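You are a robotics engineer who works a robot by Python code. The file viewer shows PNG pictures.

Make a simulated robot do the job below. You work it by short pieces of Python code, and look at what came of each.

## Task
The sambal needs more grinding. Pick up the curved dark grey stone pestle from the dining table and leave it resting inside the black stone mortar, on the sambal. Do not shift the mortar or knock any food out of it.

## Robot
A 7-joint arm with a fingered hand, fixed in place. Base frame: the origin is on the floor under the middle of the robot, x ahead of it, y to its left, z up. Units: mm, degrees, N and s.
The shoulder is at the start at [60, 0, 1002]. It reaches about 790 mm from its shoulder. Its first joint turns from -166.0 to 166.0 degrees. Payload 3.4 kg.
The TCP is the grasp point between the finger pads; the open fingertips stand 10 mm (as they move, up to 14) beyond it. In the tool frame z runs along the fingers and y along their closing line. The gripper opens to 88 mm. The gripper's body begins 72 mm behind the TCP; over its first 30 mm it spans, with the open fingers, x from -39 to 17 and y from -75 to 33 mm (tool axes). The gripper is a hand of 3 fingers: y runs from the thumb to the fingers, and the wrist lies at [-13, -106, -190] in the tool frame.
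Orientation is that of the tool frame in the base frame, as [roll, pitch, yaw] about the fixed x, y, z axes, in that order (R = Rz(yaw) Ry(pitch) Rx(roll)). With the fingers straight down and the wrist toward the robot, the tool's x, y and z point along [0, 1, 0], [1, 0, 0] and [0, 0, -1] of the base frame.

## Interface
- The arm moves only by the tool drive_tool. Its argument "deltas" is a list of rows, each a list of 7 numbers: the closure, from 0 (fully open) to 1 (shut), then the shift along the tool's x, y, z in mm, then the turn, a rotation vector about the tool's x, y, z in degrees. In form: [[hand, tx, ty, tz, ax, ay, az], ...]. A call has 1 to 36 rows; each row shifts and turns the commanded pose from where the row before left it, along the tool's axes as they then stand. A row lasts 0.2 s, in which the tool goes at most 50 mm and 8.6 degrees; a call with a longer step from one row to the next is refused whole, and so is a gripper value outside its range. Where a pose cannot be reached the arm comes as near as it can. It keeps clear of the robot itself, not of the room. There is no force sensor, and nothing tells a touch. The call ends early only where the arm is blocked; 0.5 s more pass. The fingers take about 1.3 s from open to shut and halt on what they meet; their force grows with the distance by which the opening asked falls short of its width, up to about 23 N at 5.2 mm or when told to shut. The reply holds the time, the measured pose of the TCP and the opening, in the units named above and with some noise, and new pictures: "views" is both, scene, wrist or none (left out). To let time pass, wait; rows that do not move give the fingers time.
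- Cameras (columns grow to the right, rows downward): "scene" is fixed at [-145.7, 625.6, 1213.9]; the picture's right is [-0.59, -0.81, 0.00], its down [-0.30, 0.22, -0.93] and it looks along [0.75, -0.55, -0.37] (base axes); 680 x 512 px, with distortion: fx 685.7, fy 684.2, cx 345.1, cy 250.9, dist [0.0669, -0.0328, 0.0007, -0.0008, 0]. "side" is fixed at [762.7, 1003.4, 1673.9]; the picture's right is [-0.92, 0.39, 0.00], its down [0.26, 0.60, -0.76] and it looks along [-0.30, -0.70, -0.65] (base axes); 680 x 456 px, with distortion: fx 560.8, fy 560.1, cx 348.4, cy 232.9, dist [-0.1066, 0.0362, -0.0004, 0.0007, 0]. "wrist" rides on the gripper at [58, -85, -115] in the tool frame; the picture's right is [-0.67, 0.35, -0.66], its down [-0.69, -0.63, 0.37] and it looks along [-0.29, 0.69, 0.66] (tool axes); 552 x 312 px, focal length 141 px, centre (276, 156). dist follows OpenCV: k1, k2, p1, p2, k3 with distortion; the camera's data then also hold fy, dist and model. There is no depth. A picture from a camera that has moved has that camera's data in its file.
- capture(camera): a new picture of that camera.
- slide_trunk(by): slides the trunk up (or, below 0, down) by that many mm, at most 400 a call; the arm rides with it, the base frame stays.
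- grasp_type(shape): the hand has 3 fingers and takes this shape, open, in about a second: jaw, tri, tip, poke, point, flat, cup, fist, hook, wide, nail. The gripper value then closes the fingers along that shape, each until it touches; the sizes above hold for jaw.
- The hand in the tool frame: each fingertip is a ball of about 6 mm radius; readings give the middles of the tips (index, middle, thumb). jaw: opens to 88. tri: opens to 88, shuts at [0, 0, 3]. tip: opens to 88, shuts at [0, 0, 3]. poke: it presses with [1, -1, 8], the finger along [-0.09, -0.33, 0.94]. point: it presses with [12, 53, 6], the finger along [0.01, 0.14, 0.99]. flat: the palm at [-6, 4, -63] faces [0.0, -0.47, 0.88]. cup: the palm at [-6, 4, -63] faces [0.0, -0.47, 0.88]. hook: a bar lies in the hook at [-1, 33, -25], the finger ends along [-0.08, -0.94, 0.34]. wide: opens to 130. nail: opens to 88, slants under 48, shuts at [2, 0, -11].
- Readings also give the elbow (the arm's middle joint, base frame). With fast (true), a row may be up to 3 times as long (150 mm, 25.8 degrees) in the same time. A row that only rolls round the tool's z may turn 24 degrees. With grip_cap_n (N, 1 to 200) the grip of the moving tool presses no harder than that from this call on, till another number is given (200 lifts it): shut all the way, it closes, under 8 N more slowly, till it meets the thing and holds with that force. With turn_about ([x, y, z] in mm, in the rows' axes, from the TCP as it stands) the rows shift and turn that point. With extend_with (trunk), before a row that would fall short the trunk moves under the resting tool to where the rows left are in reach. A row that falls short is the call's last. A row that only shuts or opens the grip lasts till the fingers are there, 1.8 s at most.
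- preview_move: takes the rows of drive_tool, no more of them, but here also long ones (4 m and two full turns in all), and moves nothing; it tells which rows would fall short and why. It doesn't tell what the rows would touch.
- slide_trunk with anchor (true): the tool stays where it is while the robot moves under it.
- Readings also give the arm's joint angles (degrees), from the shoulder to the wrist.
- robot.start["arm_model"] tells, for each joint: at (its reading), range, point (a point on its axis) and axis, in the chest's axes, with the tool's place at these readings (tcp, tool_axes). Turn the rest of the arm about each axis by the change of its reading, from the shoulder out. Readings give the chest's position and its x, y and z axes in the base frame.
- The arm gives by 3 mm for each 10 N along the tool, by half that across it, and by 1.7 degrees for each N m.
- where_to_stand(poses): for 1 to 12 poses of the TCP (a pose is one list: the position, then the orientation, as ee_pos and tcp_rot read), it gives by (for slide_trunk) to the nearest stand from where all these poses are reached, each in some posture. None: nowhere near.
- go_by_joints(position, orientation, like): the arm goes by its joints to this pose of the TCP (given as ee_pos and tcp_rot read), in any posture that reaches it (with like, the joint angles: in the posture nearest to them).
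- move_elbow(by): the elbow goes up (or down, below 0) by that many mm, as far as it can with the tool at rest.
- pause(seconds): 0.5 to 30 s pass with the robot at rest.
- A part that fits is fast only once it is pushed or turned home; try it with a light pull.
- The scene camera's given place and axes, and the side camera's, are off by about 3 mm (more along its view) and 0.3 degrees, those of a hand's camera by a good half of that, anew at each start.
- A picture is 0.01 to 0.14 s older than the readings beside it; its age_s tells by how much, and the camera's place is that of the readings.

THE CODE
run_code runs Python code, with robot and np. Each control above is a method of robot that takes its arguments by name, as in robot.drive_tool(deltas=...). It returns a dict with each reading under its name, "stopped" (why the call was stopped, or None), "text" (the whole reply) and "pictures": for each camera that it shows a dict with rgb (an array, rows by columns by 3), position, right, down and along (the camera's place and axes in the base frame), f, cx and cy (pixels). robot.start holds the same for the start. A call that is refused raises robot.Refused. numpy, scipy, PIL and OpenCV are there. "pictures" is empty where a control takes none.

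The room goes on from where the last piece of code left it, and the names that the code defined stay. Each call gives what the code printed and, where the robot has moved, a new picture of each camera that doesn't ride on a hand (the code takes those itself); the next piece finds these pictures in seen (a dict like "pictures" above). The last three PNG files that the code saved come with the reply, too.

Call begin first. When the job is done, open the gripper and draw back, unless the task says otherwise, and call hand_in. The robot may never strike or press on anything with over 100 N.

Request:
begin()

```text
The code runs in /workdir/runs/start0.
time_s: 0.0
ee_pos: [397.7, -62.9, 1074.3]
tcp_rot: [180.0, 0.0, 90.0]
opening: 87.3
shape: jaw
fingertips: [[4.6, 49.5, 2.0], [-9.0, 49.4, 2.5], [-0.4, -49.9, 1.7]]
joint angles: [10.0, -22.6, -6.0, 117.2, 9.7, 49.9, -20.1]
elbow: [-9.2, 8.5, 1254.9]
trunk travel left (down, up): [-475.0, 115.0]
chest position: [-0.0, 1.0, 1001.8]
chest axes: [[1.0, -0.0002, 0.0007], [0.0002, 1.0, -0.0005], [-0.0007, 0.0005, 1.0]]
at 0 s; pictures: scene, side
```

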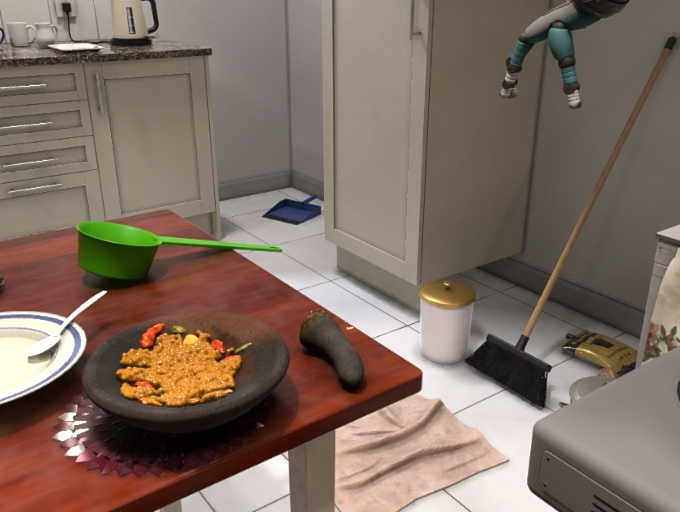

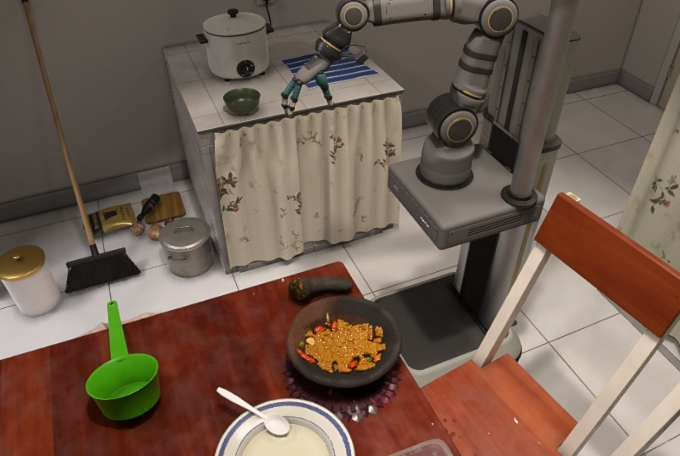

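```python
import numpy as np, cv2
from PIL import Image
s=robot.start
for k,v in s.items():
    if k!='pictures': print(k, v)
for k,p in s['pictures'].items():
    print(k,{a:b for a,b in p.items() if a!='rgb'})
sc=s['pictures']['scene']['rgb']; sd=s['pictures']['side']['rgb']
Image.fromarray(sc[270:490,60:440]).resize((380*3,220*3),Image.BICUBIC).save('a.png')
Image.fromarray(sd[250:430,250:450]).resize((200*5,180*5),Image.BICUBIC).save('b.png')
w=robot.capture(camera='wrist')
print(w['text'])
Image.fromarray(w['pictures']['wrist']['rgb']).resize((1104,624)).save('c.png')
```

```text
stopped None
text time_s: 0.0
ee_pos: [397.7, -62.9, 1074.3]
tcp_rot: [180.0, 0.0, 90.0]
opening: 87.3
shape: jaw
fingertips: [[4.6, 49.5, 2.0], [-9.0, 49.4, 2.5], [-0.4, -49.9, 1.7]]
joint angles: [10.0, -22.6, -6.0, 117.2, 9.7, 49.9, -20.1]
elbow: [-9.2, 8.5, 1254.9]
trunk travel left (down, up): [-475.0, 115.0]
chest position: [-0.0, 1.0, 1001.8]
chest axes: [[1.0, -0.0002, 0.0007], [0.0002, 1.0, -0.0005], [-0.0007, 0.0005, 1.0]]
time_s 0.0
ee_pos [397.7, -62.9, 1074.3]
tcp_rot [180.0, 0.0, 90.0]
opening 87.3
shape jaw
fingertips [[4.6, 49.5, 2.0], [-9.0, 49.4, 2.5], [-0.4, -49.9, 1.7]]
joint angles [10.0, -22.6, -6.0, 117.2, 9.7, 49.9, -20.1]
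elbow [-9.2, 8.5, 1254.9]
trunk travel left (down, up) [-475.0, 115.0]
chest position [-0.0, 1.0, 1001.8]
chest axes [[1.0, -0.0002, 0.0007], [0.0002, 1.0, -0.0005], [-0.0007, 0.0005, 1.0]]
arm_model {'at': [10.0, -22.6, -5.97, 117.2, 9.69, 49.9, -20.13], 'range': [[-164.0, 164.0], [-84.0, 118.0], [-147.0, 147.0], [2.0, 147.0], [-164.0, 164.0], [-115.0, 115.0], [-172.0, 172.0]], 'point': [[60.6, -0.4, -153.2], [60.7, -0.5, 0.3], [31.2, 4.7, 72.5], [-7.3, 7.8, 253.8], [90.6, -20.4, 279.7], [293.6, -76.1, 262.2], [335.7, -76.1, 206.3]], 'axis': [[-0.0007, 0.0005, -1.0], [0.1736, 0.9848, 0.0003], [-0.3778, 0.0663, 0.9235], [0.2673, 0.9628, 0.0402], [0.9611, -0.2634, -0.0829], [0.2751, 0.9388, 0.2073], [0.6013, 0.0003, -0.799]], 'slides': [False, False, False, False, False, False, False], 'tcp': [399.4, -63.3, 72.3], 'tool_axes': [[0.0002, 1.0, 0.0005], [1.0, -0.0002, -0.0006], [-0.0006, 0.0005, -1.0]]}
scene {'position': array([-145.7,  625.6, 1213.9]), 'right': array([-0.5863, -0.8101,  0.    ]), 'down': array([-0.2985,  0.216 , -0.9297]), 'along': array([ 0.7531, -0.545 , -0.3684]), 'f': 685.7, 'cx': 345.1, 'cy': 250.9, 'fy': 684.2, 'dist': array([ 0.0669, -0.0328,  0.0007, -0.0008,  0.    ]), 'model': 'radial', 'age_s': 0.038}
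wrist {'position': array([ 312.1,   -3.2, 1189.1]), 'right': array([ 0.348 , -0.6702,  0.6555]), 'down': array([-0.6301, -0.685 , -0.3658]), 'along': array([ 0.6943, -0.2857, -0.6606]), 'f': 141.3, 'cx': 276.0, 'cy': 156.0, 'age_s': 0.039}
side {'position': array([ 762.7, 1003.4, 1673.9]), 'right': array([-0.9197,  0.3927,  0.    ]), 'down': array([ 0.2558,  0.5991, -0.7587]), 'along': array([-0.298 , -0.6978, -0.6514]), 'f': 560.8, 'cx': 348.4, 'cy': 232.9, 'fy': 560.1, 'dist': array([-0.1066,  0.0362, -0.0004,  0.0007,  0.    ]), 'model': 'radial', 'age_s': 0.047}
taken
at 0 s; pictures: a.png, b.png, c.png
```

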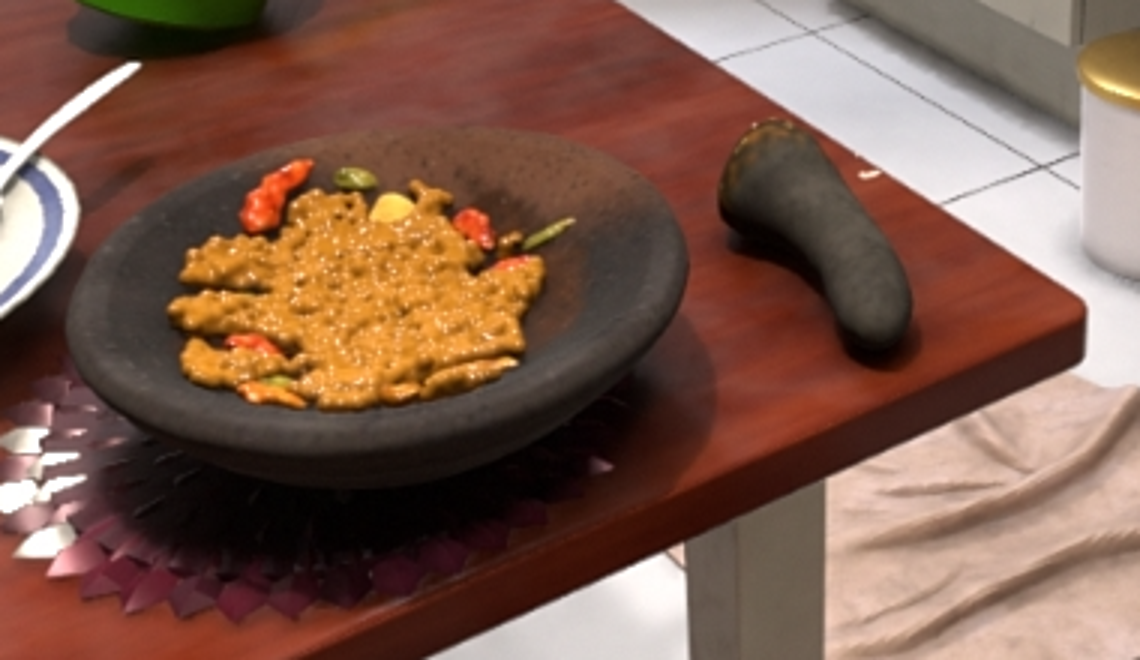

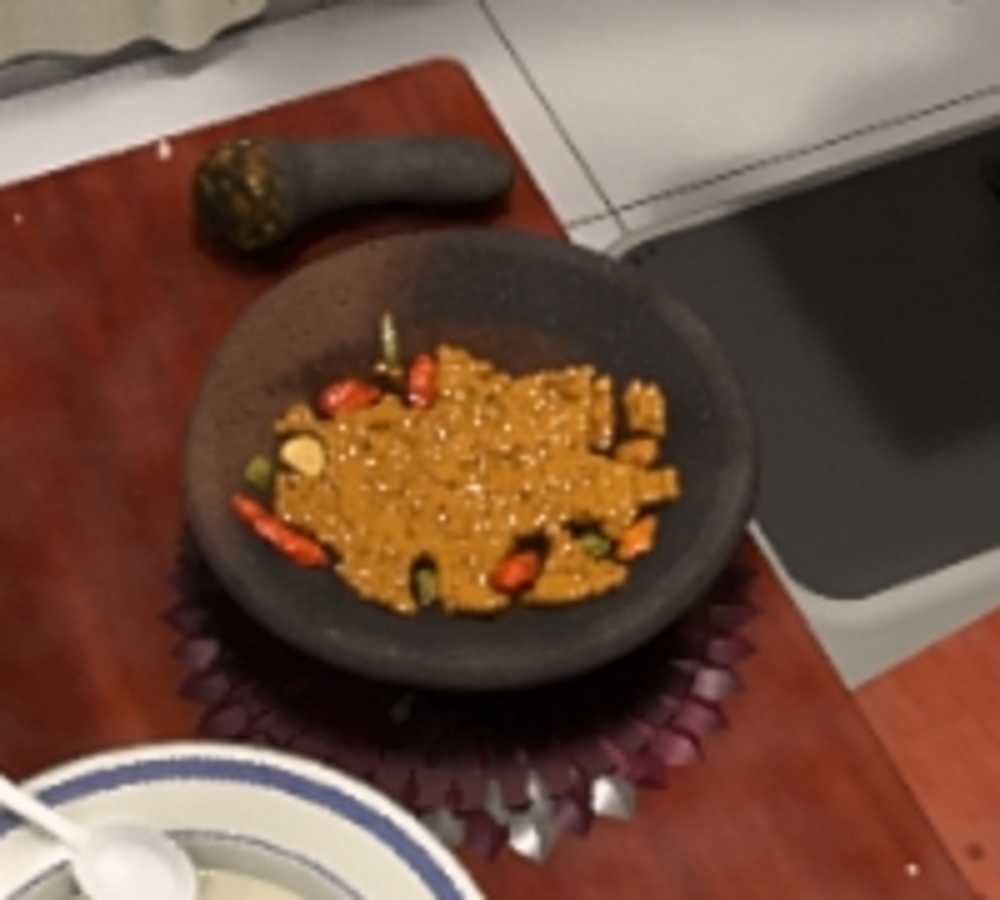

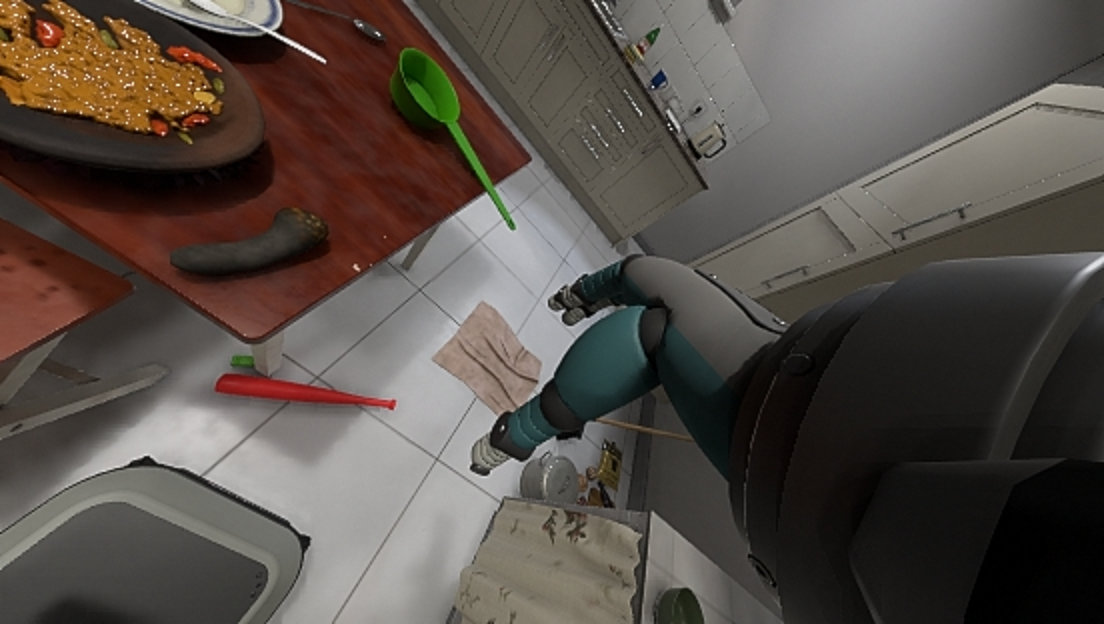

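```python
from scipy.spatial.transform import Rotation as Rot
from scipy.optimize import least_squares
def Kd(p):
    K=np.array([[p['f'],0,p['cx']],[0,p.get('fy',p['f']),p['cy']],[0,0,1.]])
    return K,np.array(p.get('dist',np.zeros(5)),float)
def axes(p): return np.array([p['right'],p['down'],p['along']],float)
def ray(p,uv):
    K,d=Kd(p)
    n=cv2.undistortPoints(np.array([[uv]],float),K,d)[0,0]
    v=axes(p).T@np.array([n[0],n[1],1]); return np.array(p['position'],float),v/np.linalg.norm(v)
def proj(p,X):
    K,d=Kd(p); X=np.atleast_2d(np.array(X,float))
    Xc=(X-p['position'])@axes(p).T
    return cv2.projectPoints(Xc,np.zeros(3),np.zeros(3),K,d)[0][:,0]
def tri(*obs):
    A=np.zeros((3,3));b=np.zeros(3)
    for p,uv in obs:
        o,v=ray(p,uv);M=np.eye(3)-np.outer(v,v);A+=M;b+=M@o
    X=np.linalg.solve(A,b)
    return X.round(1),[np.round(proj(p,X)[0]-uv,1).tolist() for p,uv in obs]
def onz(p,uv,z):
    o,v=ray(p,uv);return o+v*(z-o[2])/v[2]
SC=s['pictures']['scene'];SD=s['pictures']['side'];W0=w['pictures']['wrist']
a=lambda u,v:(60+(u+.5)/3-.5,270+(v+.5)/3-.5)
b=lambda u,v:(250+(u+.5)/5-.5,250+(v+.5)/5-.5)
c=lambda u,v:((u+.5)/2-.5,(v+.5)/2-.5)
print('corner',tri((SC,a(1085,305)),(SD,b(452,58)),(W0,c(252,340))))
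print('crumb',tri((SC,a(868,174)),(SD,b(165,150)),(W0,c(357,268))))
print('garlic',tri((SC,a(392,207)),(SD,b(303,455)),(W0,c(204,98))))
print('green',tri((SC,a(355,179)),(SD,b(259,470)),(W0,c(218,86))))
print('red',tri((SC,a(474,226)),(SD,b(347,397)),(W0,c(196,120))))
print('red2',tri((SC,a(253,345)),(SD,b(518,572)),(W0,c(49,34))))
print('tip',tri((SC,a(875,320)),(SD,b(485,172)),(W0,c(186,258))))
print('head',tri((SC,a(770,180)),(SD,b(250,195)),(W0,c(300,232))))
print('scooptip',tri((SC,(279,249)),(SD,(112,302)),(W0,c(512,228))))
```

```text
corner (array([399.2, 109.5, 755.9]), [[2.6, 0.6], [1.4, 0.3], [2.3, -1.9]])
crumb (array([544.6, 115.2, 755.7]), [[2.3, 0.9], [1.2, 0.6], [1.3, -1.3]])
garlic (array([558.7, 342.8, 804.8]), [[3.0, 2.0], [1.4, 0.7], [1.9, -1.8]])
green (array([578.6, 349.3, 811.7]), [[3.1, 1.4], [1.5, 1.0], [1.7, -1.7]])
red (array([531.8, 320.4, 801.9]), [[2.8, 1.2], [1.4, 0.8], [1.9, -1.5]])
red2 (array([502.3, 422. , 799.1]), [[3.3, 2.3], [1.1, 0.4], [1.9, -2.1]])
tip (array([421.2, 203. , 773.7]), [[2.1, -0.9], [1.7, 1.0], [2.5, -0.9]])
head (array([523.3, 181.5, 780.7]), [[4.1, 2.3], [2.0, 0.8], [2.7, -2.6]])
scooptip (array([924. ,   6.1, 726.4]), [[1.1, 1.9], [2.0, 1.4], [1.5, -1.0]])
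at 0 s; pictures: none, as the robot has not moved
```

```python
def Rof(rpy): return Rot.from_euler('xyz',rpy,degrees=True)
cur={'pos':np.array(s['ee_pos'],float),'R':Rof(s['tcp_rot'])}
def upd(r):
    cur['pos']=np.array(r['ee_pos'],float);cur['R']=Rof(r['tcp_rot']);cur['r']=r
    return r
def rows_to(pos,R,hand,step=30,astep=6,p0=None,R0=None,nmin=1):
    p0=cur['pos'] if p0 is None else p0; R0=cur['R'] if R0 is None else R0
    pos=np.array(pos,float)
    rv=(R0.inv()*R).as_rotvec()
    n=int(max(nmin,np.ceil(np.linalg.norm(pos-p0)/step),np.ceil(np.degrees(np.linalg.norm(rv))/astep)))
    rows=[]
    for i in range(n):
        Ri=R0*Rot.from_rotvec(rv*i/n)
        d=Ri.inv().apply((pos-p0)/n)
        rows.append([hand,*d.tolist(),*np.degrees(rv/n).tolist()])
    return rows
def brief(r):
    print({k:r.get(k) for k in ['time_s','ee_pos','tcp_rot','opening','fingertips','joint angles','elbow','chest position','stopped']})
def move(pos,R,hand,views=None,cap=None,**kw):
    rows=rows_to(pos,R,hand,**kw)
    args={}
    if views: args['views']=views
    if cap: args['grip_cap_n']=cap
    r=upd(robot.drive_tool(deltas=rows,**args)); brief(r); return r
print(robot.where_to_stand(poses=[[490,185,770,180,0,170],[490,185,950,180,0,170],[500,370,810,180,0,170],[500,370,950,180,0,170]])['text'])
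print(robot.preview_move(deltas=rows_to([490,160,960],Rof([180,0,170]),0))['text'])
```

```text
by: 0.0
every row is in reach
fingertips at the last pose, as now bent (base frame): [[495.0, 209.0, 957.0], [509.0, 208.0, 957.0], [482.0, 111.0, 958.0]]
at 0 s; pictures: scene, side
```

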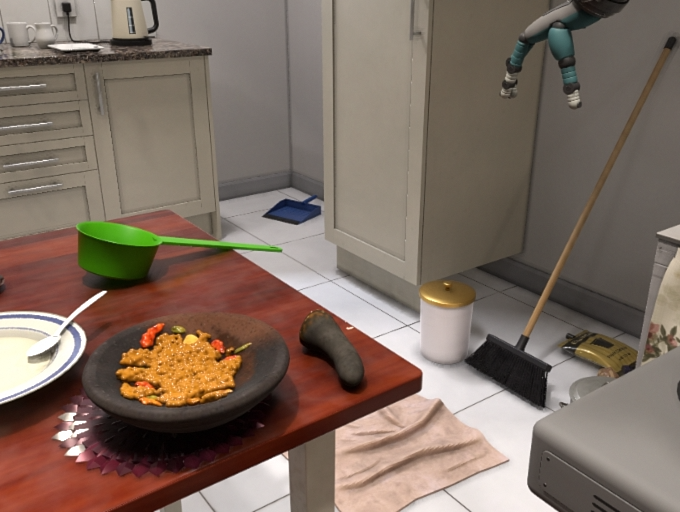

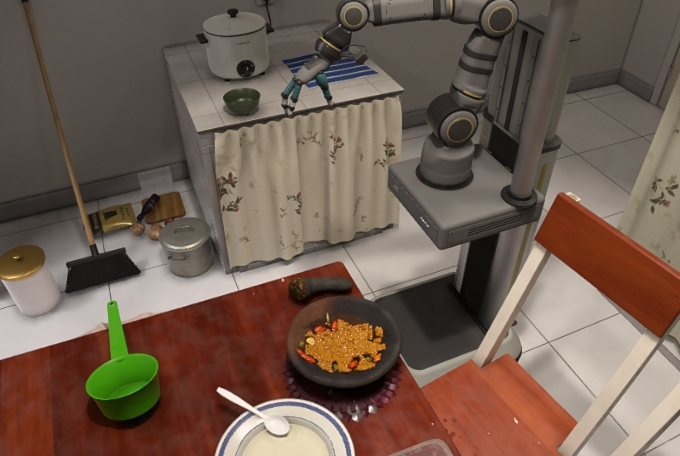

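```python
r=move([490,160,960],Rof([180,0,170]),0,views='both')
log=[]
def snap(name=None):
    o={}
    for cam in ['wrist','scene','side']:
        q=robot.capture(camera=cam); o[cam]=q['pictures'][cam]
    o['pos']=cur['pos'].copy();o['R']=cur['R'];o['tips']=np.array(cur['r']['fingertips'])
    log.append(o)
    Image.fromarray(o['wrist']['rgb']).resize((552*3,312*3),Image.BICUBIC).save(name or 'w.png')
    return o
o1=snap()
```

```text
{'time_s': 4.0, 'ee_pos': [490.7, 160.4, 961.0], 'tcp_rot': [179.8, 0.1, 169.9], 'opening': 87.4, 'fingertips': [[4.6, 49.5, 2.0], [-9.0, 49.4, 2.5], [-0.4, -49.9, 1.7]], 'joint angles': [-10.9, 21.2, -4.7, 90.5, 42.4, 63.3, -91.2], 'elbow': [182.0, 18.5, 1232.3], 'chest position': [0.5, 1.2, 1001.8], 'stopped': None}
at 4 s; pictures: scene, side, w.png
```

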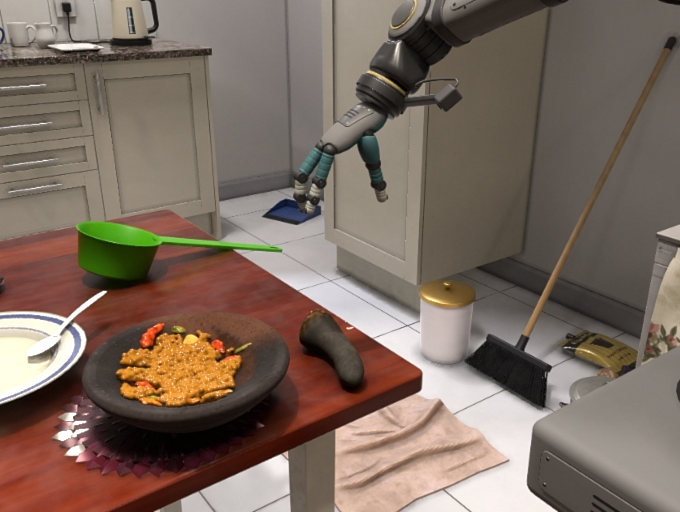

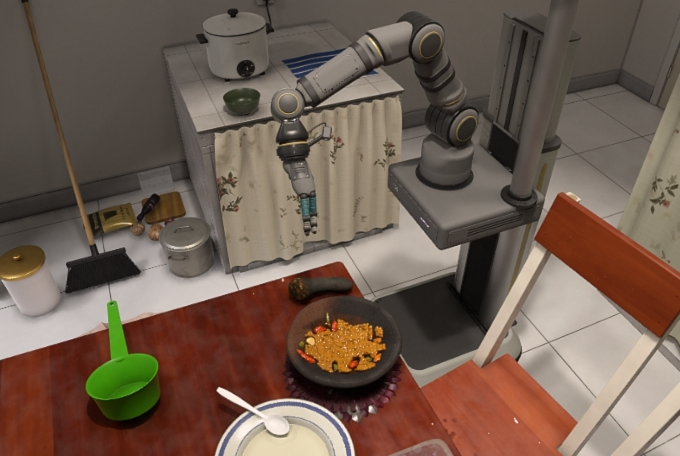

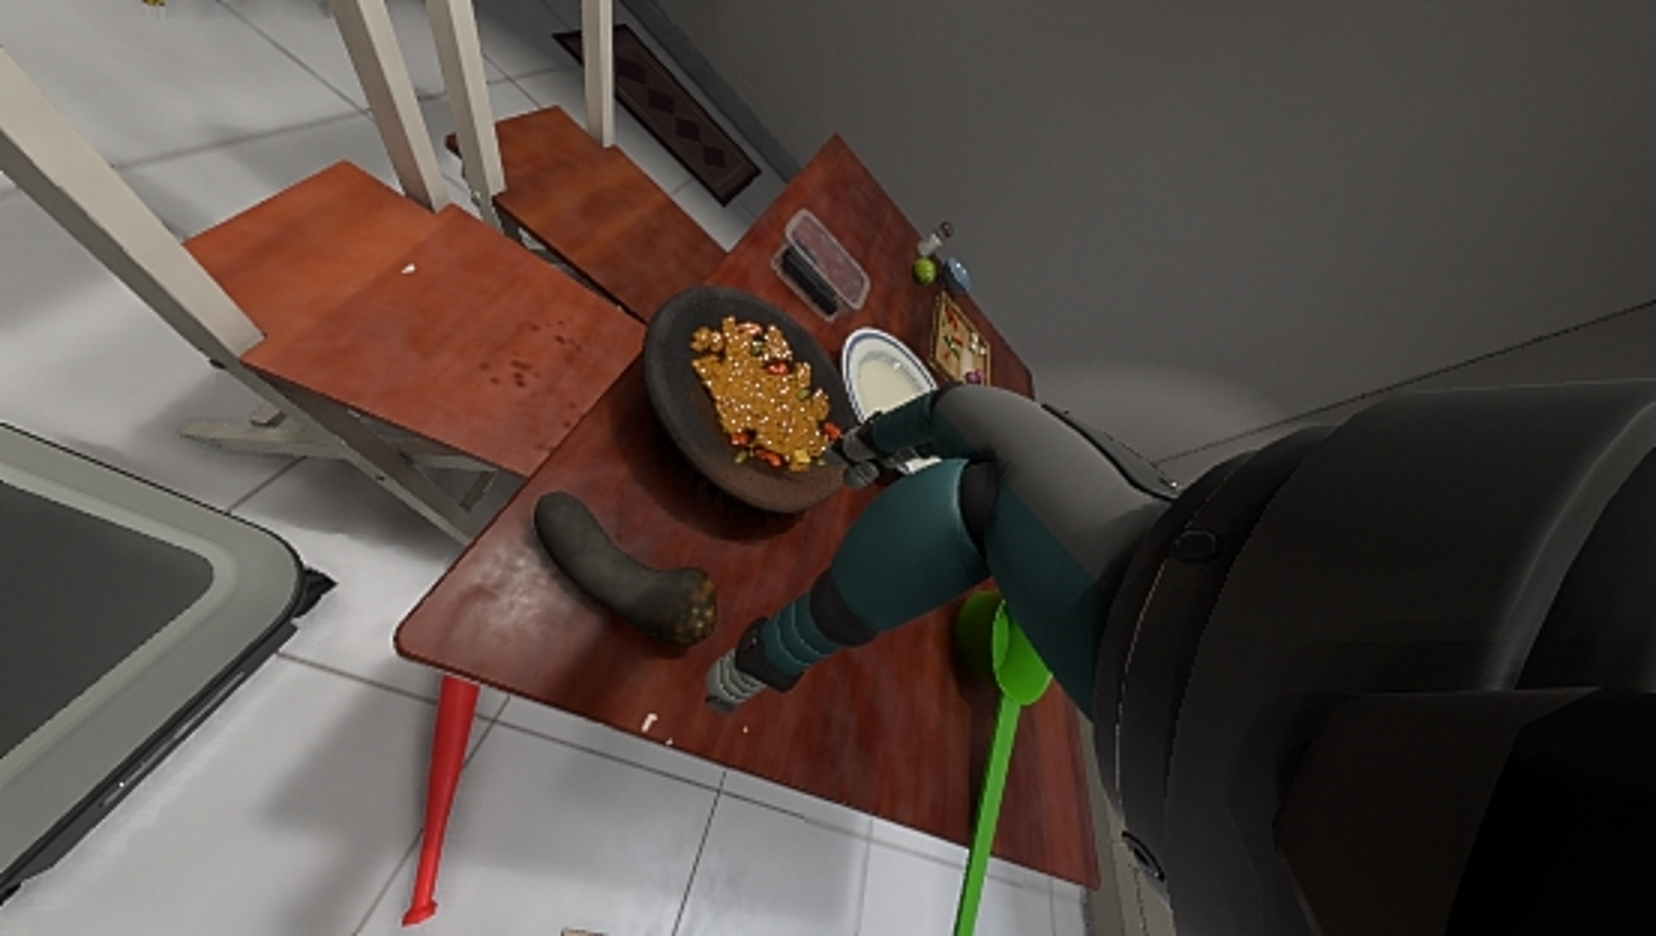

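```python
r=move([550,200,890],Rof([180,0,170]),0); o2=snap('w2.png')
r=move([470,170,860],Rof([180,0,170]),0); o3=snap('w3.png')
```

```text
{'time_s': 5.3, 'ee_pos': [549.9, 201.5, 888.3], 'tcp_rot': [-179.9, -0.1, 170.0], 'opening': 87.4, 'fingertips': [[4.6, 49.5, 2.0], [-9.0, 49.4, 2.5], [-0.4, -49.9, 1.7]], 'joint angles': [-12.7, 41.1, -2.5, 73.6, 43.2, 58.8, -90.0], 'elbow': [252.8, 41.4, 1175.7], 'chest position': [0.2, 0.6, 1000.7], 'stopped': None}
{'time_s': 6.6, 'ee_pos': [470.6, 169.7, 859.8], 'tcp_rot': [179.9, 0.1, 169.9], 'opening': 87.4, 'fingertips': [[4.6, 49.5, 2.0], [-9.0, 49.4, 2.5], [-0.4, -49.9, 1.7]], 'joint angles': [-8.1, 26.6, 0.7, 102.6, 48.7, 48.9, -103.8], 'elbow': [204.0, 20.0, 1218.7], 'chest position': [0.0, 0.5, 1000.7], 'stopped': None}
at 7 s; pictures: scene, side, w2.png, w3.png
```

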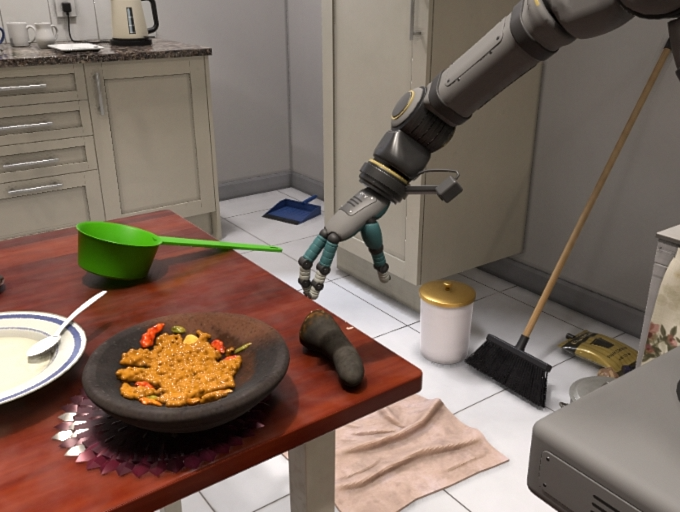

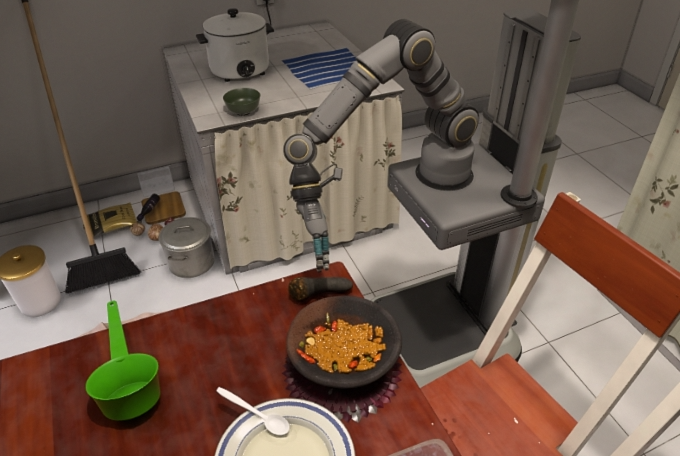

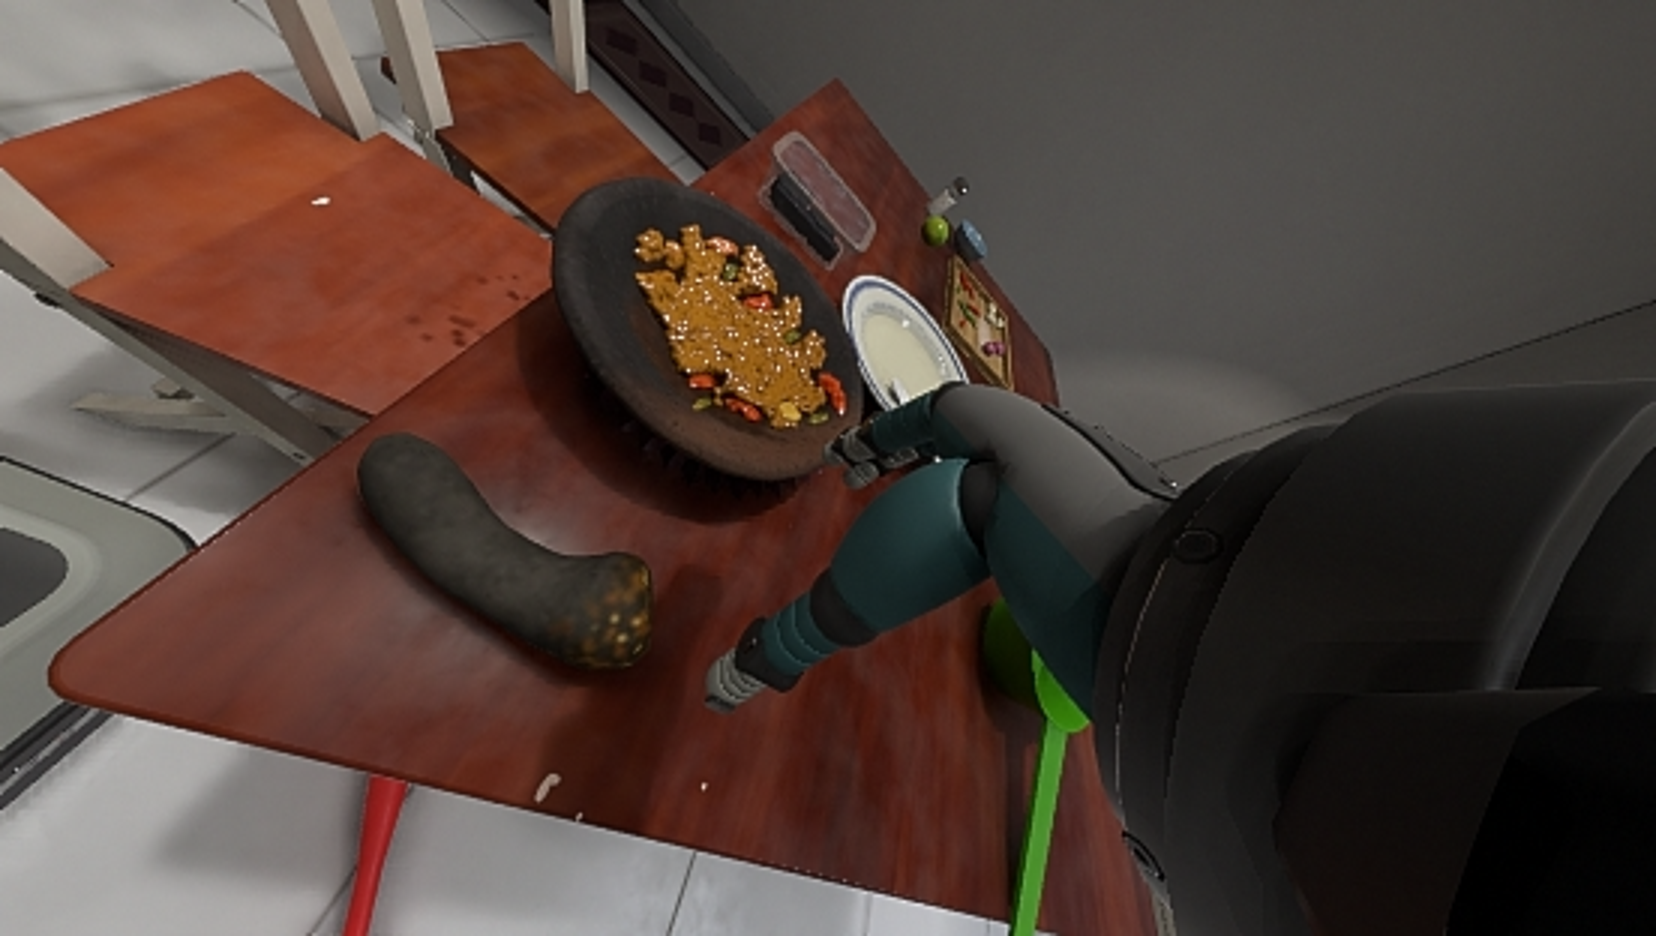

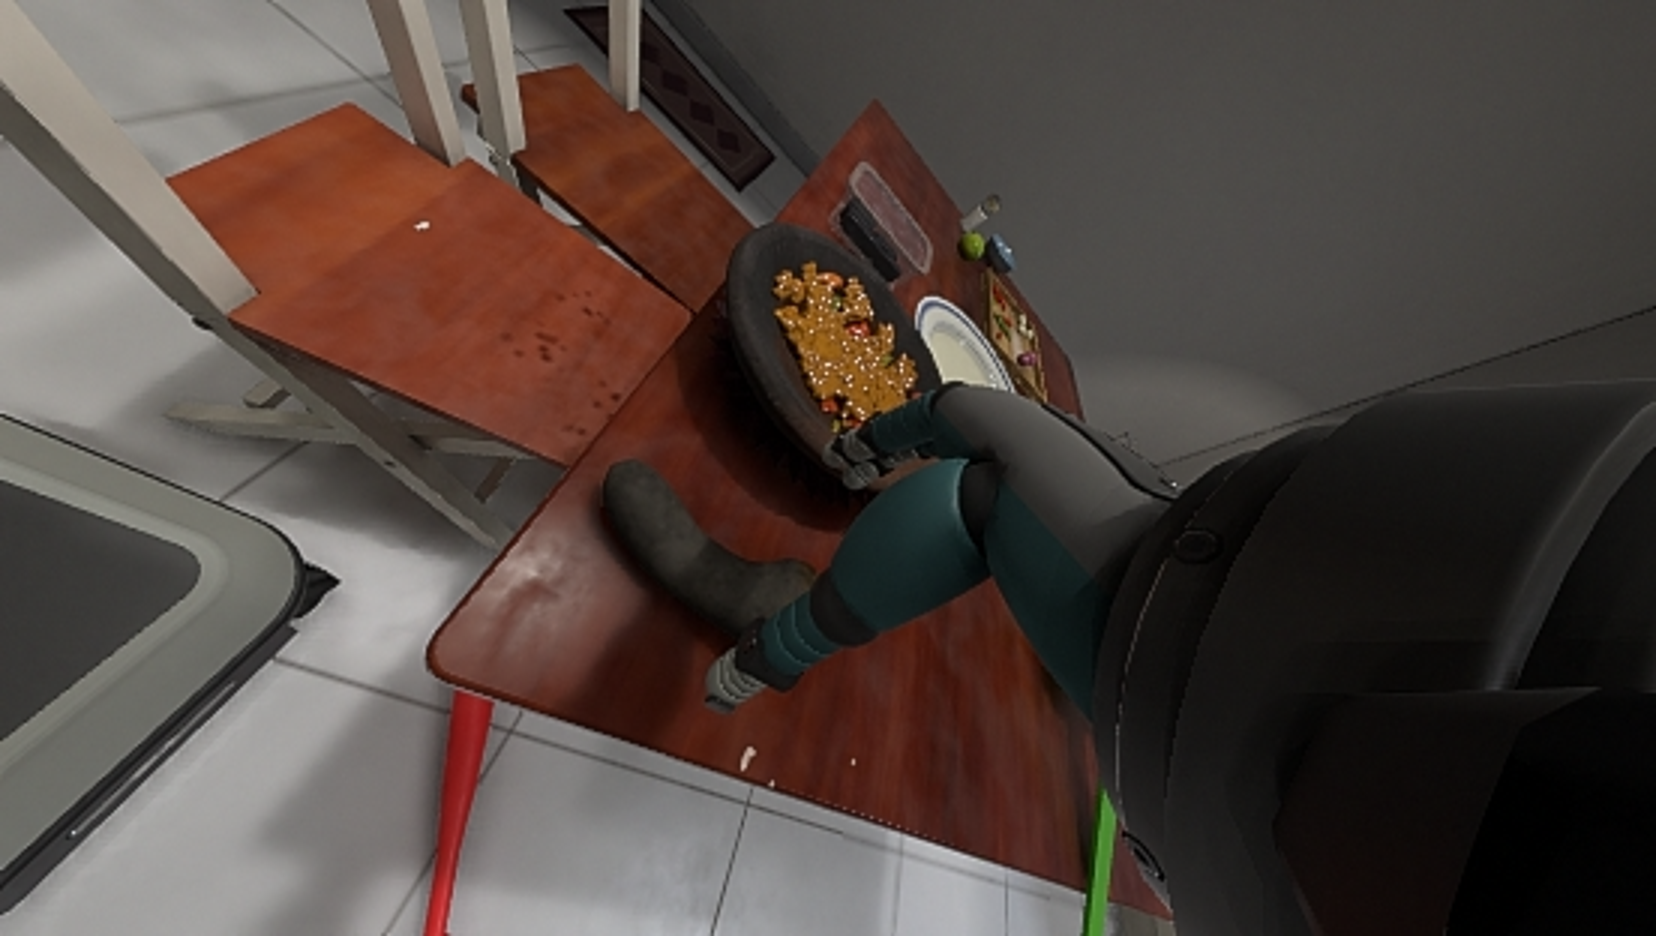

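```python
d=lambda u,v:((u+.5)/3-.5,(v+.5)/3-.5)
W1,W2,W3=o1['wrist'],o2['wrist'],o3['wrist']
print('crumb',tri((W0,c(357,268)),(W1,d(650,721)),(W2,d(547,787)),(W3,d(748,757))))
print('crumb2',tri((W0,c(385,237)),(W1,d(745,730)),(W2,d(704,786)),(W3,d(853,762))))
print('garlic',tri((W0,c(204,98)),(W1,d(801,457)),(W2,d(789,411))))
print('red2',tri((W0,c(49,34)),(W1,d(777,368)),(W2,d(759,302)),(W3,d(857,328))))
def tipsW(o): return o['pos']+o['R'].apply(o['tips'])
ims=[]
for o in (o1,o2,o3):
    row=[]
    for cam in ('scene','side'):
        p=o[cam];uv=proj(p,tipsW(o));m=uv.mean(0).astype(int)
        x0,y0=m[0]-60,m[1]-40
        im=cv2.resize(p['rgb'][y0:y0+70,x0:x0+120],None,fx=6,fy=6,interpolation=cv2.INTER_CUBIC)
        for u in uv: cv2.circle(im,(int((u[0]-x0+.5)*6),int((u[1]-y0+.5)*6)),3,(255,0,0),-1)
        row.append(im)
    ims.append(np.hstack(row))
Image.fromarray(np.vstack(ims)).save('t.png')
```

```text
crumb (array([540.1, 114.9, 751. ]), [[-0.2, 0.3], [0.2, -0.1], [0.0, -0.6], [0.6, 0.6]])
crumb2 (array([612.1, 130.6, 752. ]), [[0.0, 0.5], [0.5, -0.6], [-0.3, -0.2], [0.6, 0.3]])
garlic (array([553.6, 341.4, 800.8]), [[0.1, 0.5], [0.4, -0.1], [-0.1, -0.1]])
red2 (array([496.1, 421.7, 795.4]), [[-2.1, -0.2], [0.1, 0.2], [-0.3, -0.2], [0.8, 0.6]])
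at 7 s; pictures: t.png
```

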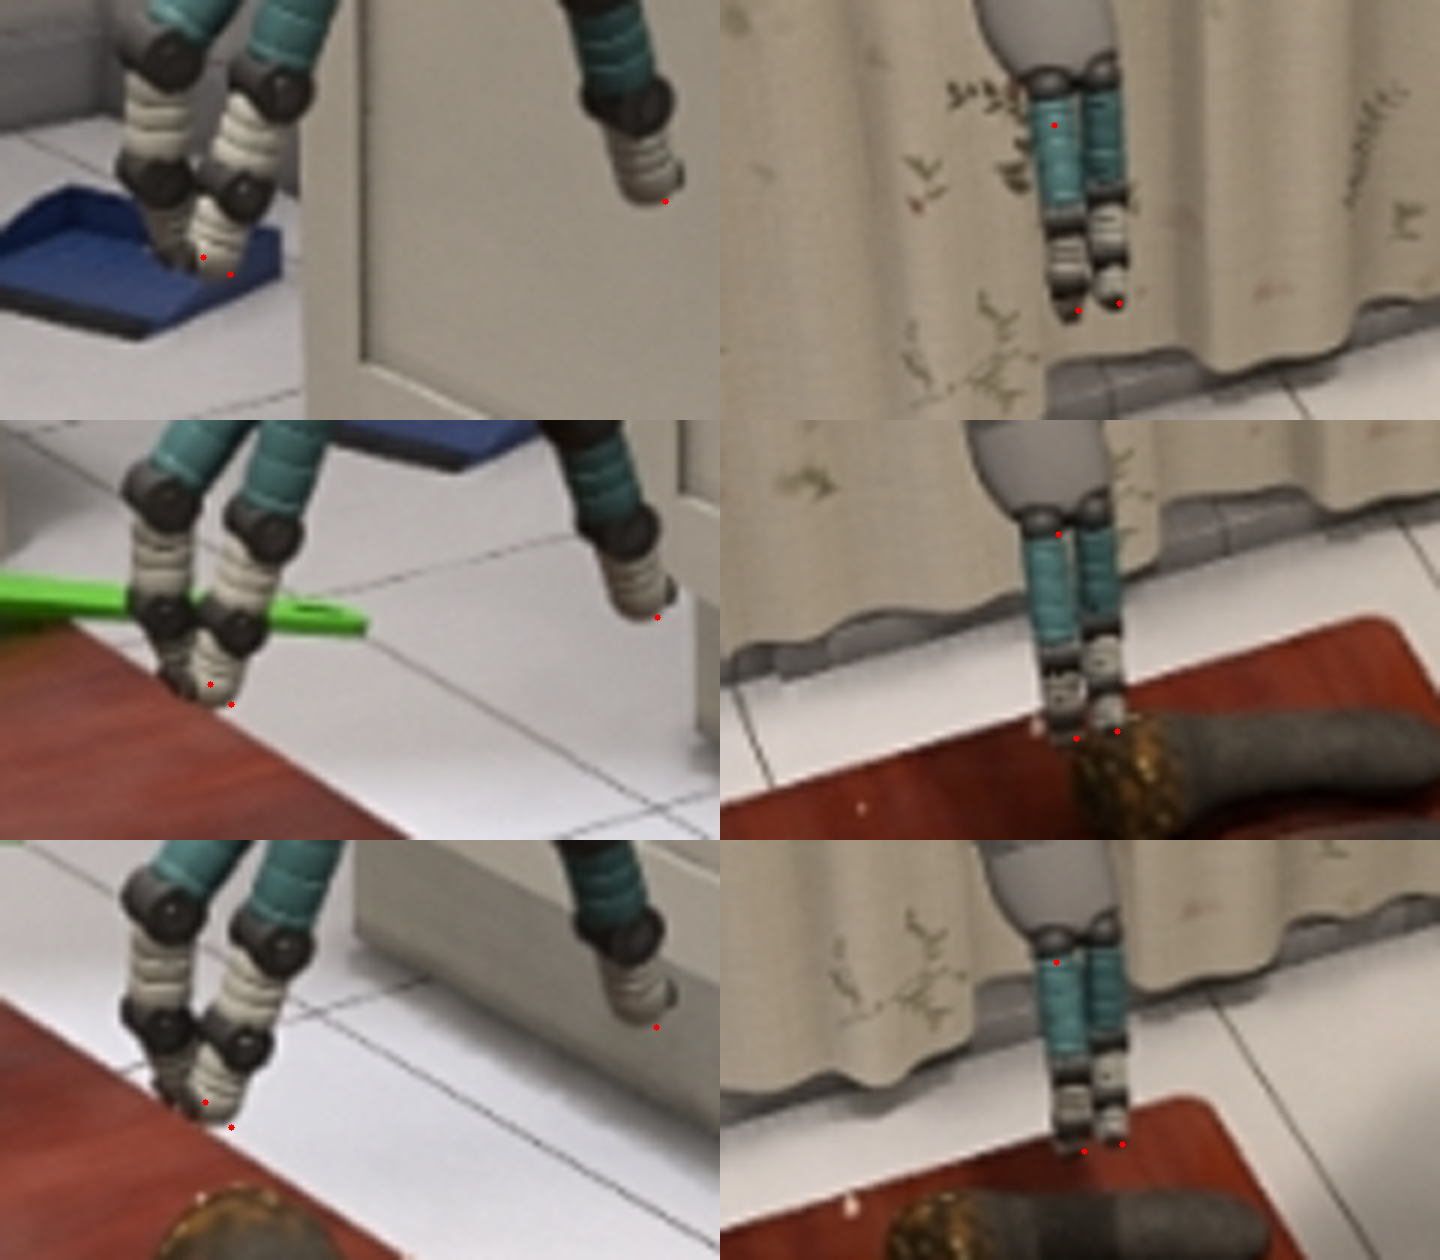

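```python
pts={'crumb':([540.1,114.9,751],a(868,174),b(165,150)),'garlic':([553.6,341.4,800.8],a(392,207),b(303,455)),'red2':([496.1,421.7,795.4],a(253,345),b(518,572))}
for k,(X,u1,u2) in pts.items(): print(k,proj(SC,X)[0]-u1,proj(SD,X)[0]-u2)
print(proj(W3,tipsW(o3))*3+1)
def ortho(p,z,x0,x1,y0,y1,sc=4):
    xs=np.arange(x0,x1,1/sc);ys=np.arange(y1,y0,-1/sc)
    X,Y=np.meshgrid(xs,ys);P=np.stack([X.ravel(),Y.ravel(),np.full(X.size,z)],1)
    uv=proj(p,P).reshape(*X.shape,2).astype(np.float32)
    im=cv2.remap(p['rgb'],uv[...,0],uv[...,1],cv2.INTER_CUBIC)
    im=(255*(im/255.)**0.7).astype(np.uint8)
    for x in range(int(np.ceil(x0/20)*20),x1,20):
        cv2.line(im,(int((x-x0)*sc),0),(int((x-x0)*sc),im.shape[0]),(0,255,255),1);cv2.putText(im,str(x),(int((x-x0)*sc)+2,12),0,0.4,(255,255,255))
    for y in range(int(np.ceil(y0/20)*20),y1,20):
        cv2.line(im,(0,int((y1-y)*sc)),(im.shape[1],int((y1-y)*sc)),(0,255,255),1);cv2.putText(im,str(y),(2,int((y1-y)*sc)-2),0,0.4,(255,255,255))
    return im
Image.fromarray(np.vstack([np.hstack([ortho(p,770,390,570,130,250) for p in ps]) for ps in ((W1,W2),(W3,W0))])).save('o.png')
```

```text
crumb [4.36475477 5.07660533] [3.15046335 1.45434864]
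garlic [6.17458152 6.20790967] [3.66189981 0.5961754 ]
red2 [6.0526565 7.7179087] [4.05461501 0.39467909]
[[842.97380549 458.2348423 ]
 [862.13700996 479.7572673 ]
 [739.54452441 687.5811459 ]]
at 7 s; pictures: o.png
```

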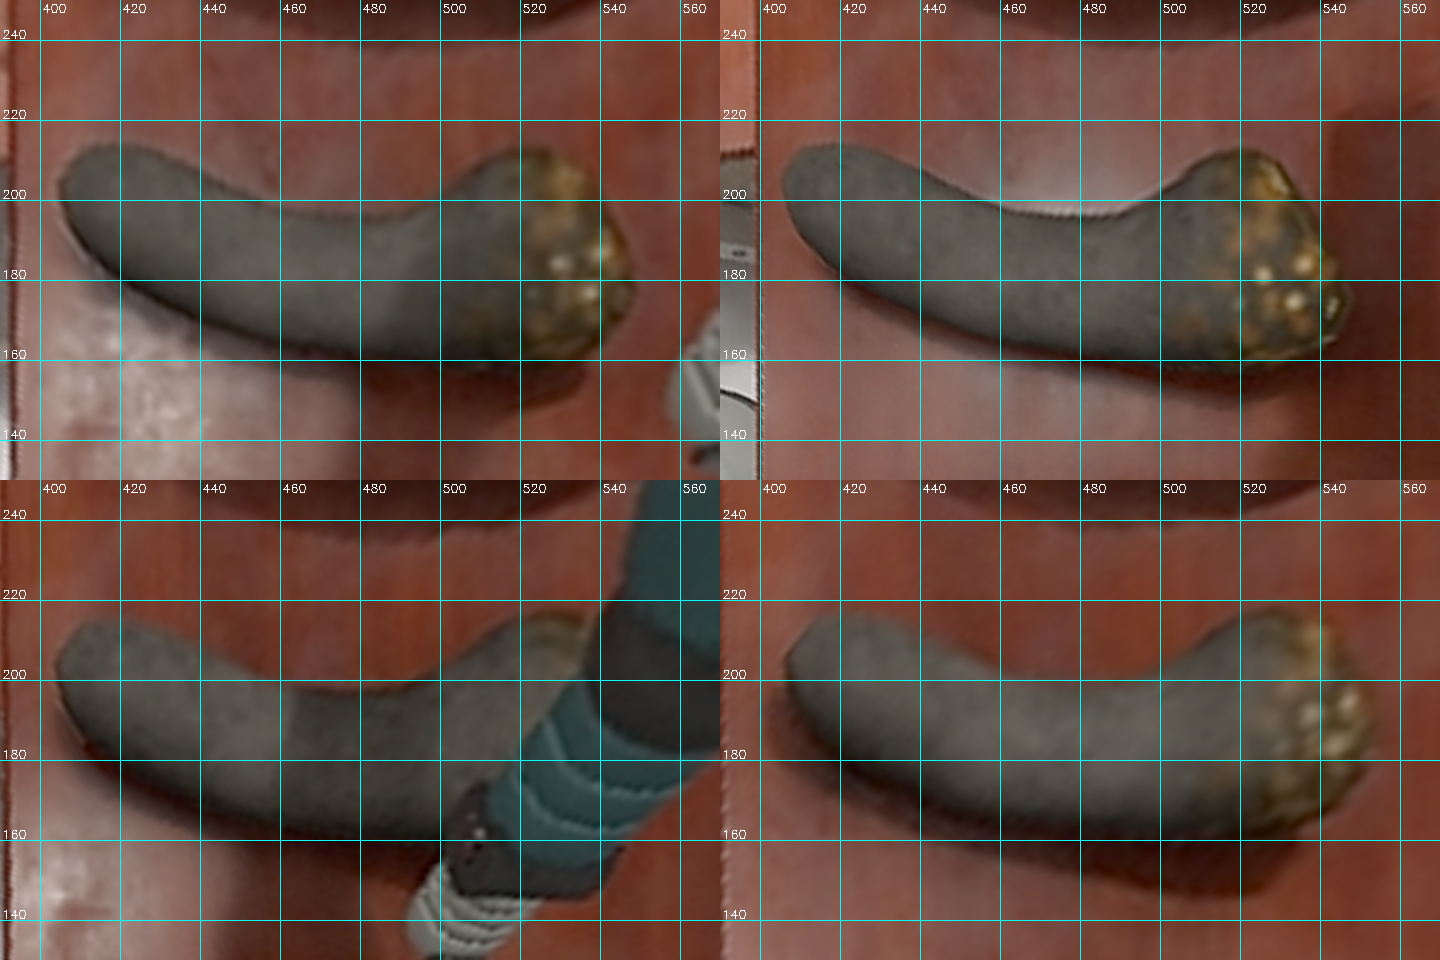

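```python
def adj(p,x):
    q=dict(p);A=axes(p);U,_,Vt=np.linalg.svd(A);A=U@Vt
    q['position']=np.array(p['position'])+A.T@x[:3]
    A2=Rot.from_rotvec(np.radians(x[3:6])).as_matrix()@A
    q['right'],q['down'],q['along']=A2;return q
obs={'crumb':[(SC,'sc',a(868,174)),(SD,'sd',b(165,150)),(W0,'w',c(357,268)),(W1,'w',d(650,721)),(W2,'w',d(547,787)),(W3,'w',d(748,757))],
'crumb2':[(SD,'sd',b(17,217)),(W0,'w',c(385,237)),(W1,'w',d(745,730)),(W2,'w',d(704,786)),(W3,'w',d(853,762))],
'garlic':[(SC,'sc',a(392,207)),(SD,'sd',b(303,455)),(W0,'w',c(204,98)),(W1,'w',d(801,457)),(W2,'w',d(789,411))],
'green':[(SC,'sc',a(355,179)),(SD,'sd',b(259,470)),(W0,'w',c(218,86)),(W2,'w',d(819,416))],
'red':[(SC,'sc',a(474,226)),(SD,'sd',b(347,397)),(W0,'w',c(196,120)),(W1,'w',d(768,457)),(W2,'w',d(743,409))],
'red2':[(SC,'sc',a(253,345)),(SD,'sd',b(518,572)),(W0,'w',c(49,34)),(W1,'w',d(777,368)),(W2,'w',d(759,302)),(W3,'w',d(857,328))],
'chaircrumb':[(SD,'sd',(515.5,420)),(W1,'w',d(408,268)),(W2,'w',d(320,202)),(W3,'w',d(422,226))],
}
names=list(obs);X0=np.array([tri(*[(p,u) for p,_,u in obs[n]])[0] for n in names])
tipobs=[]
for o in (o1,o2,o3):
    T=tipsW(o)
    tipobs.append((SC,'sc',T.mean(0),proj(SC,T.mean(0))[0]-[3,2.5]))
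    tipobs.append((SD,'sd',T[:2].mean(0),proj(SD,T[:2].mean(0))[0]-[1.3,0.6]))
idx={'sc':0,'sd':6,'w':12}
def res(x):
    r=[];X=x[18:].reshape(-1,3)
    for i,n in enumerate(names):
        for p,k,u in obs[n]: r+=list((proj(adj(p,x[idx[k]:idx[k]+6]),X[i])[0]-u)/0.6)
    for p,k,T,u in tipobs: r+=list((proj(adj(p,x[idx[k]:idx[k]+6]),T)[0]-u)/1.0)
    r+=list(x[:18]/np.array([3,3,5,.3,.3,.3]*2+[1.7,1.7,2.5,.2,.2,.2]))
    return np.array(r)
sol=least_squares(res,np.r_[np.zeros(18),X0.ravel()],loss='soft_l1');xc=sol.x
print(xc[:18].reshape(3,6).round(2));print(dict(zip(names,xc[18:].reshape(-1,3).round(1).tolist())));print(np.sqrt(np.mean(sol.fun**2)))
cSC=lambda p:adj(p,xc[0:6]);cSD=lambda p:adj(p,xc[6:12]);cW=lambda p:adj(p,xc[12:18])
Image.fromarray(np.vstack([np.hstack([ortho(p,771,390,570,130,250) for p in ps]) for ps in ((cW(W1),cW(W2)),(cSC(SC),cSD(SD)))])).save('o.png')
```

```text
[[ 0.68  1.15 -0.5   0.13 -0.23  0.12]
 [ 0.79 -0.03  0.61  0.09 -0.11  0.06]
 [ 5.89  1.62 -2.6   0.    0.02 -0.28]]
{'crumb': [543.9, 113.4, 753.1], 'crumb2': [617.5, 129.0, 753.1], 'garlic': [558.3, 342.4, 803.6], 'green': [578.1, 349.1, 810.6], 'red': [530.4, 320.1, 800.3], 'red2': [501.2, 422.1, 798.7], 'chaircrumb': [104.2, 506.4, 455.3]}
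0.57276063800856
at 7 s; pictures: o.png
```

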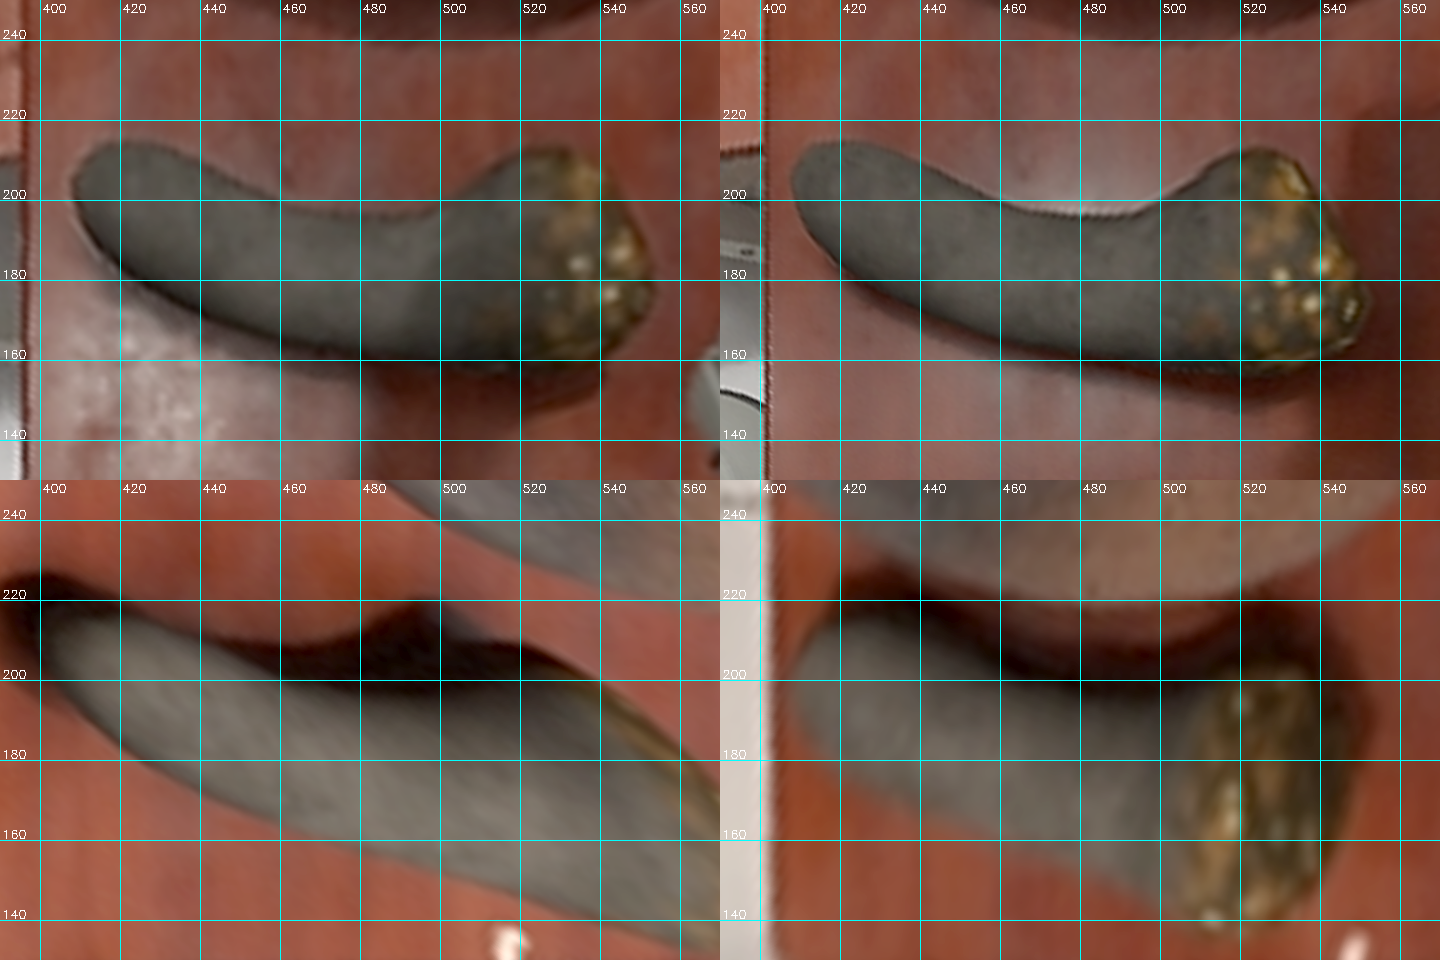

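```python
r=move([490,200,940],Rof([180,0,170]),0)
r=move([590,400,930],Rof([180,0,180]),0); o4=snap('w4.png')
r=move([540,330,900],Rof([180,0,180]),0); o5=snap('w5.png')
W4,W5=o4['wrist'],o5['wrist']
Image.fromarray(np.vstack([np.hstack([ortho(p,795,360,640,240,520,sc=3) for p in ps]) for ps in ((cW(W4),cW(W5)),(cW(W2),cSD(SD)))])).save('o.png')
```

```text
{'time_s': 7.6, 'ee_pos': [488.2, 199.8, 938.6], 'tcp_rot': [-179.9, -0.1, 169.8], 'opening': 87.4, 'fingertips': [[4.6, 49.5, 2.0], [-9.0, 49.4, 2.5], [-0.4, -49.9, 1.7]], 'joint angles': [-12.6, 23.7, -0.1, 90.8, 41.4, 57.3, -87.9], 'elbow': [191.8, 30.3, 1225.5], 'chest position': [0.0, 0.5, 1000.7], 'stopped': None}
{'time_s': 9.4, 'ee_pos': [560.6, 345.2, 930.4], 'tcp_rot': [-180.0, -0.2, 177.5], 'opening': 87.4, 'fingertips': [[4.6, 49.5, 2.0], [-9.0, 49.4, 2.5], [-0.4, -49.9, 1.7]], 'joint angles': [-25.0, 70.0, 0.0, 14.3, 33.0, 78.8, -64.1], 'elbow': [290.4, 105.4, 1055.5], 'chest position': [0.2, 1.5, 998.8], 'stopped': None}
{'time_s': 10.4, 'ee_pos': [543.3, 330.1, 902.4], 'tcp_rot': [180.0, 0.5, 179.8], 'opening': 87.4, 'fingertips': [[4.6, 49.5, 2.0], [-9.0, 49.4, 2.5], [-0.4, -49.9, 1.7]], 'joint angles': [-25.2, 54.3, -2.2, 48.2, 38.9, 65.5, -78.6], 'elbow': [270.2, 98.7, 1123.9], 'chest position': [0.3, 0.5, 1001.1], 'stopped': None}
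at 10 s; pictures: scene, side, w4.png, w5.png, o.png
```

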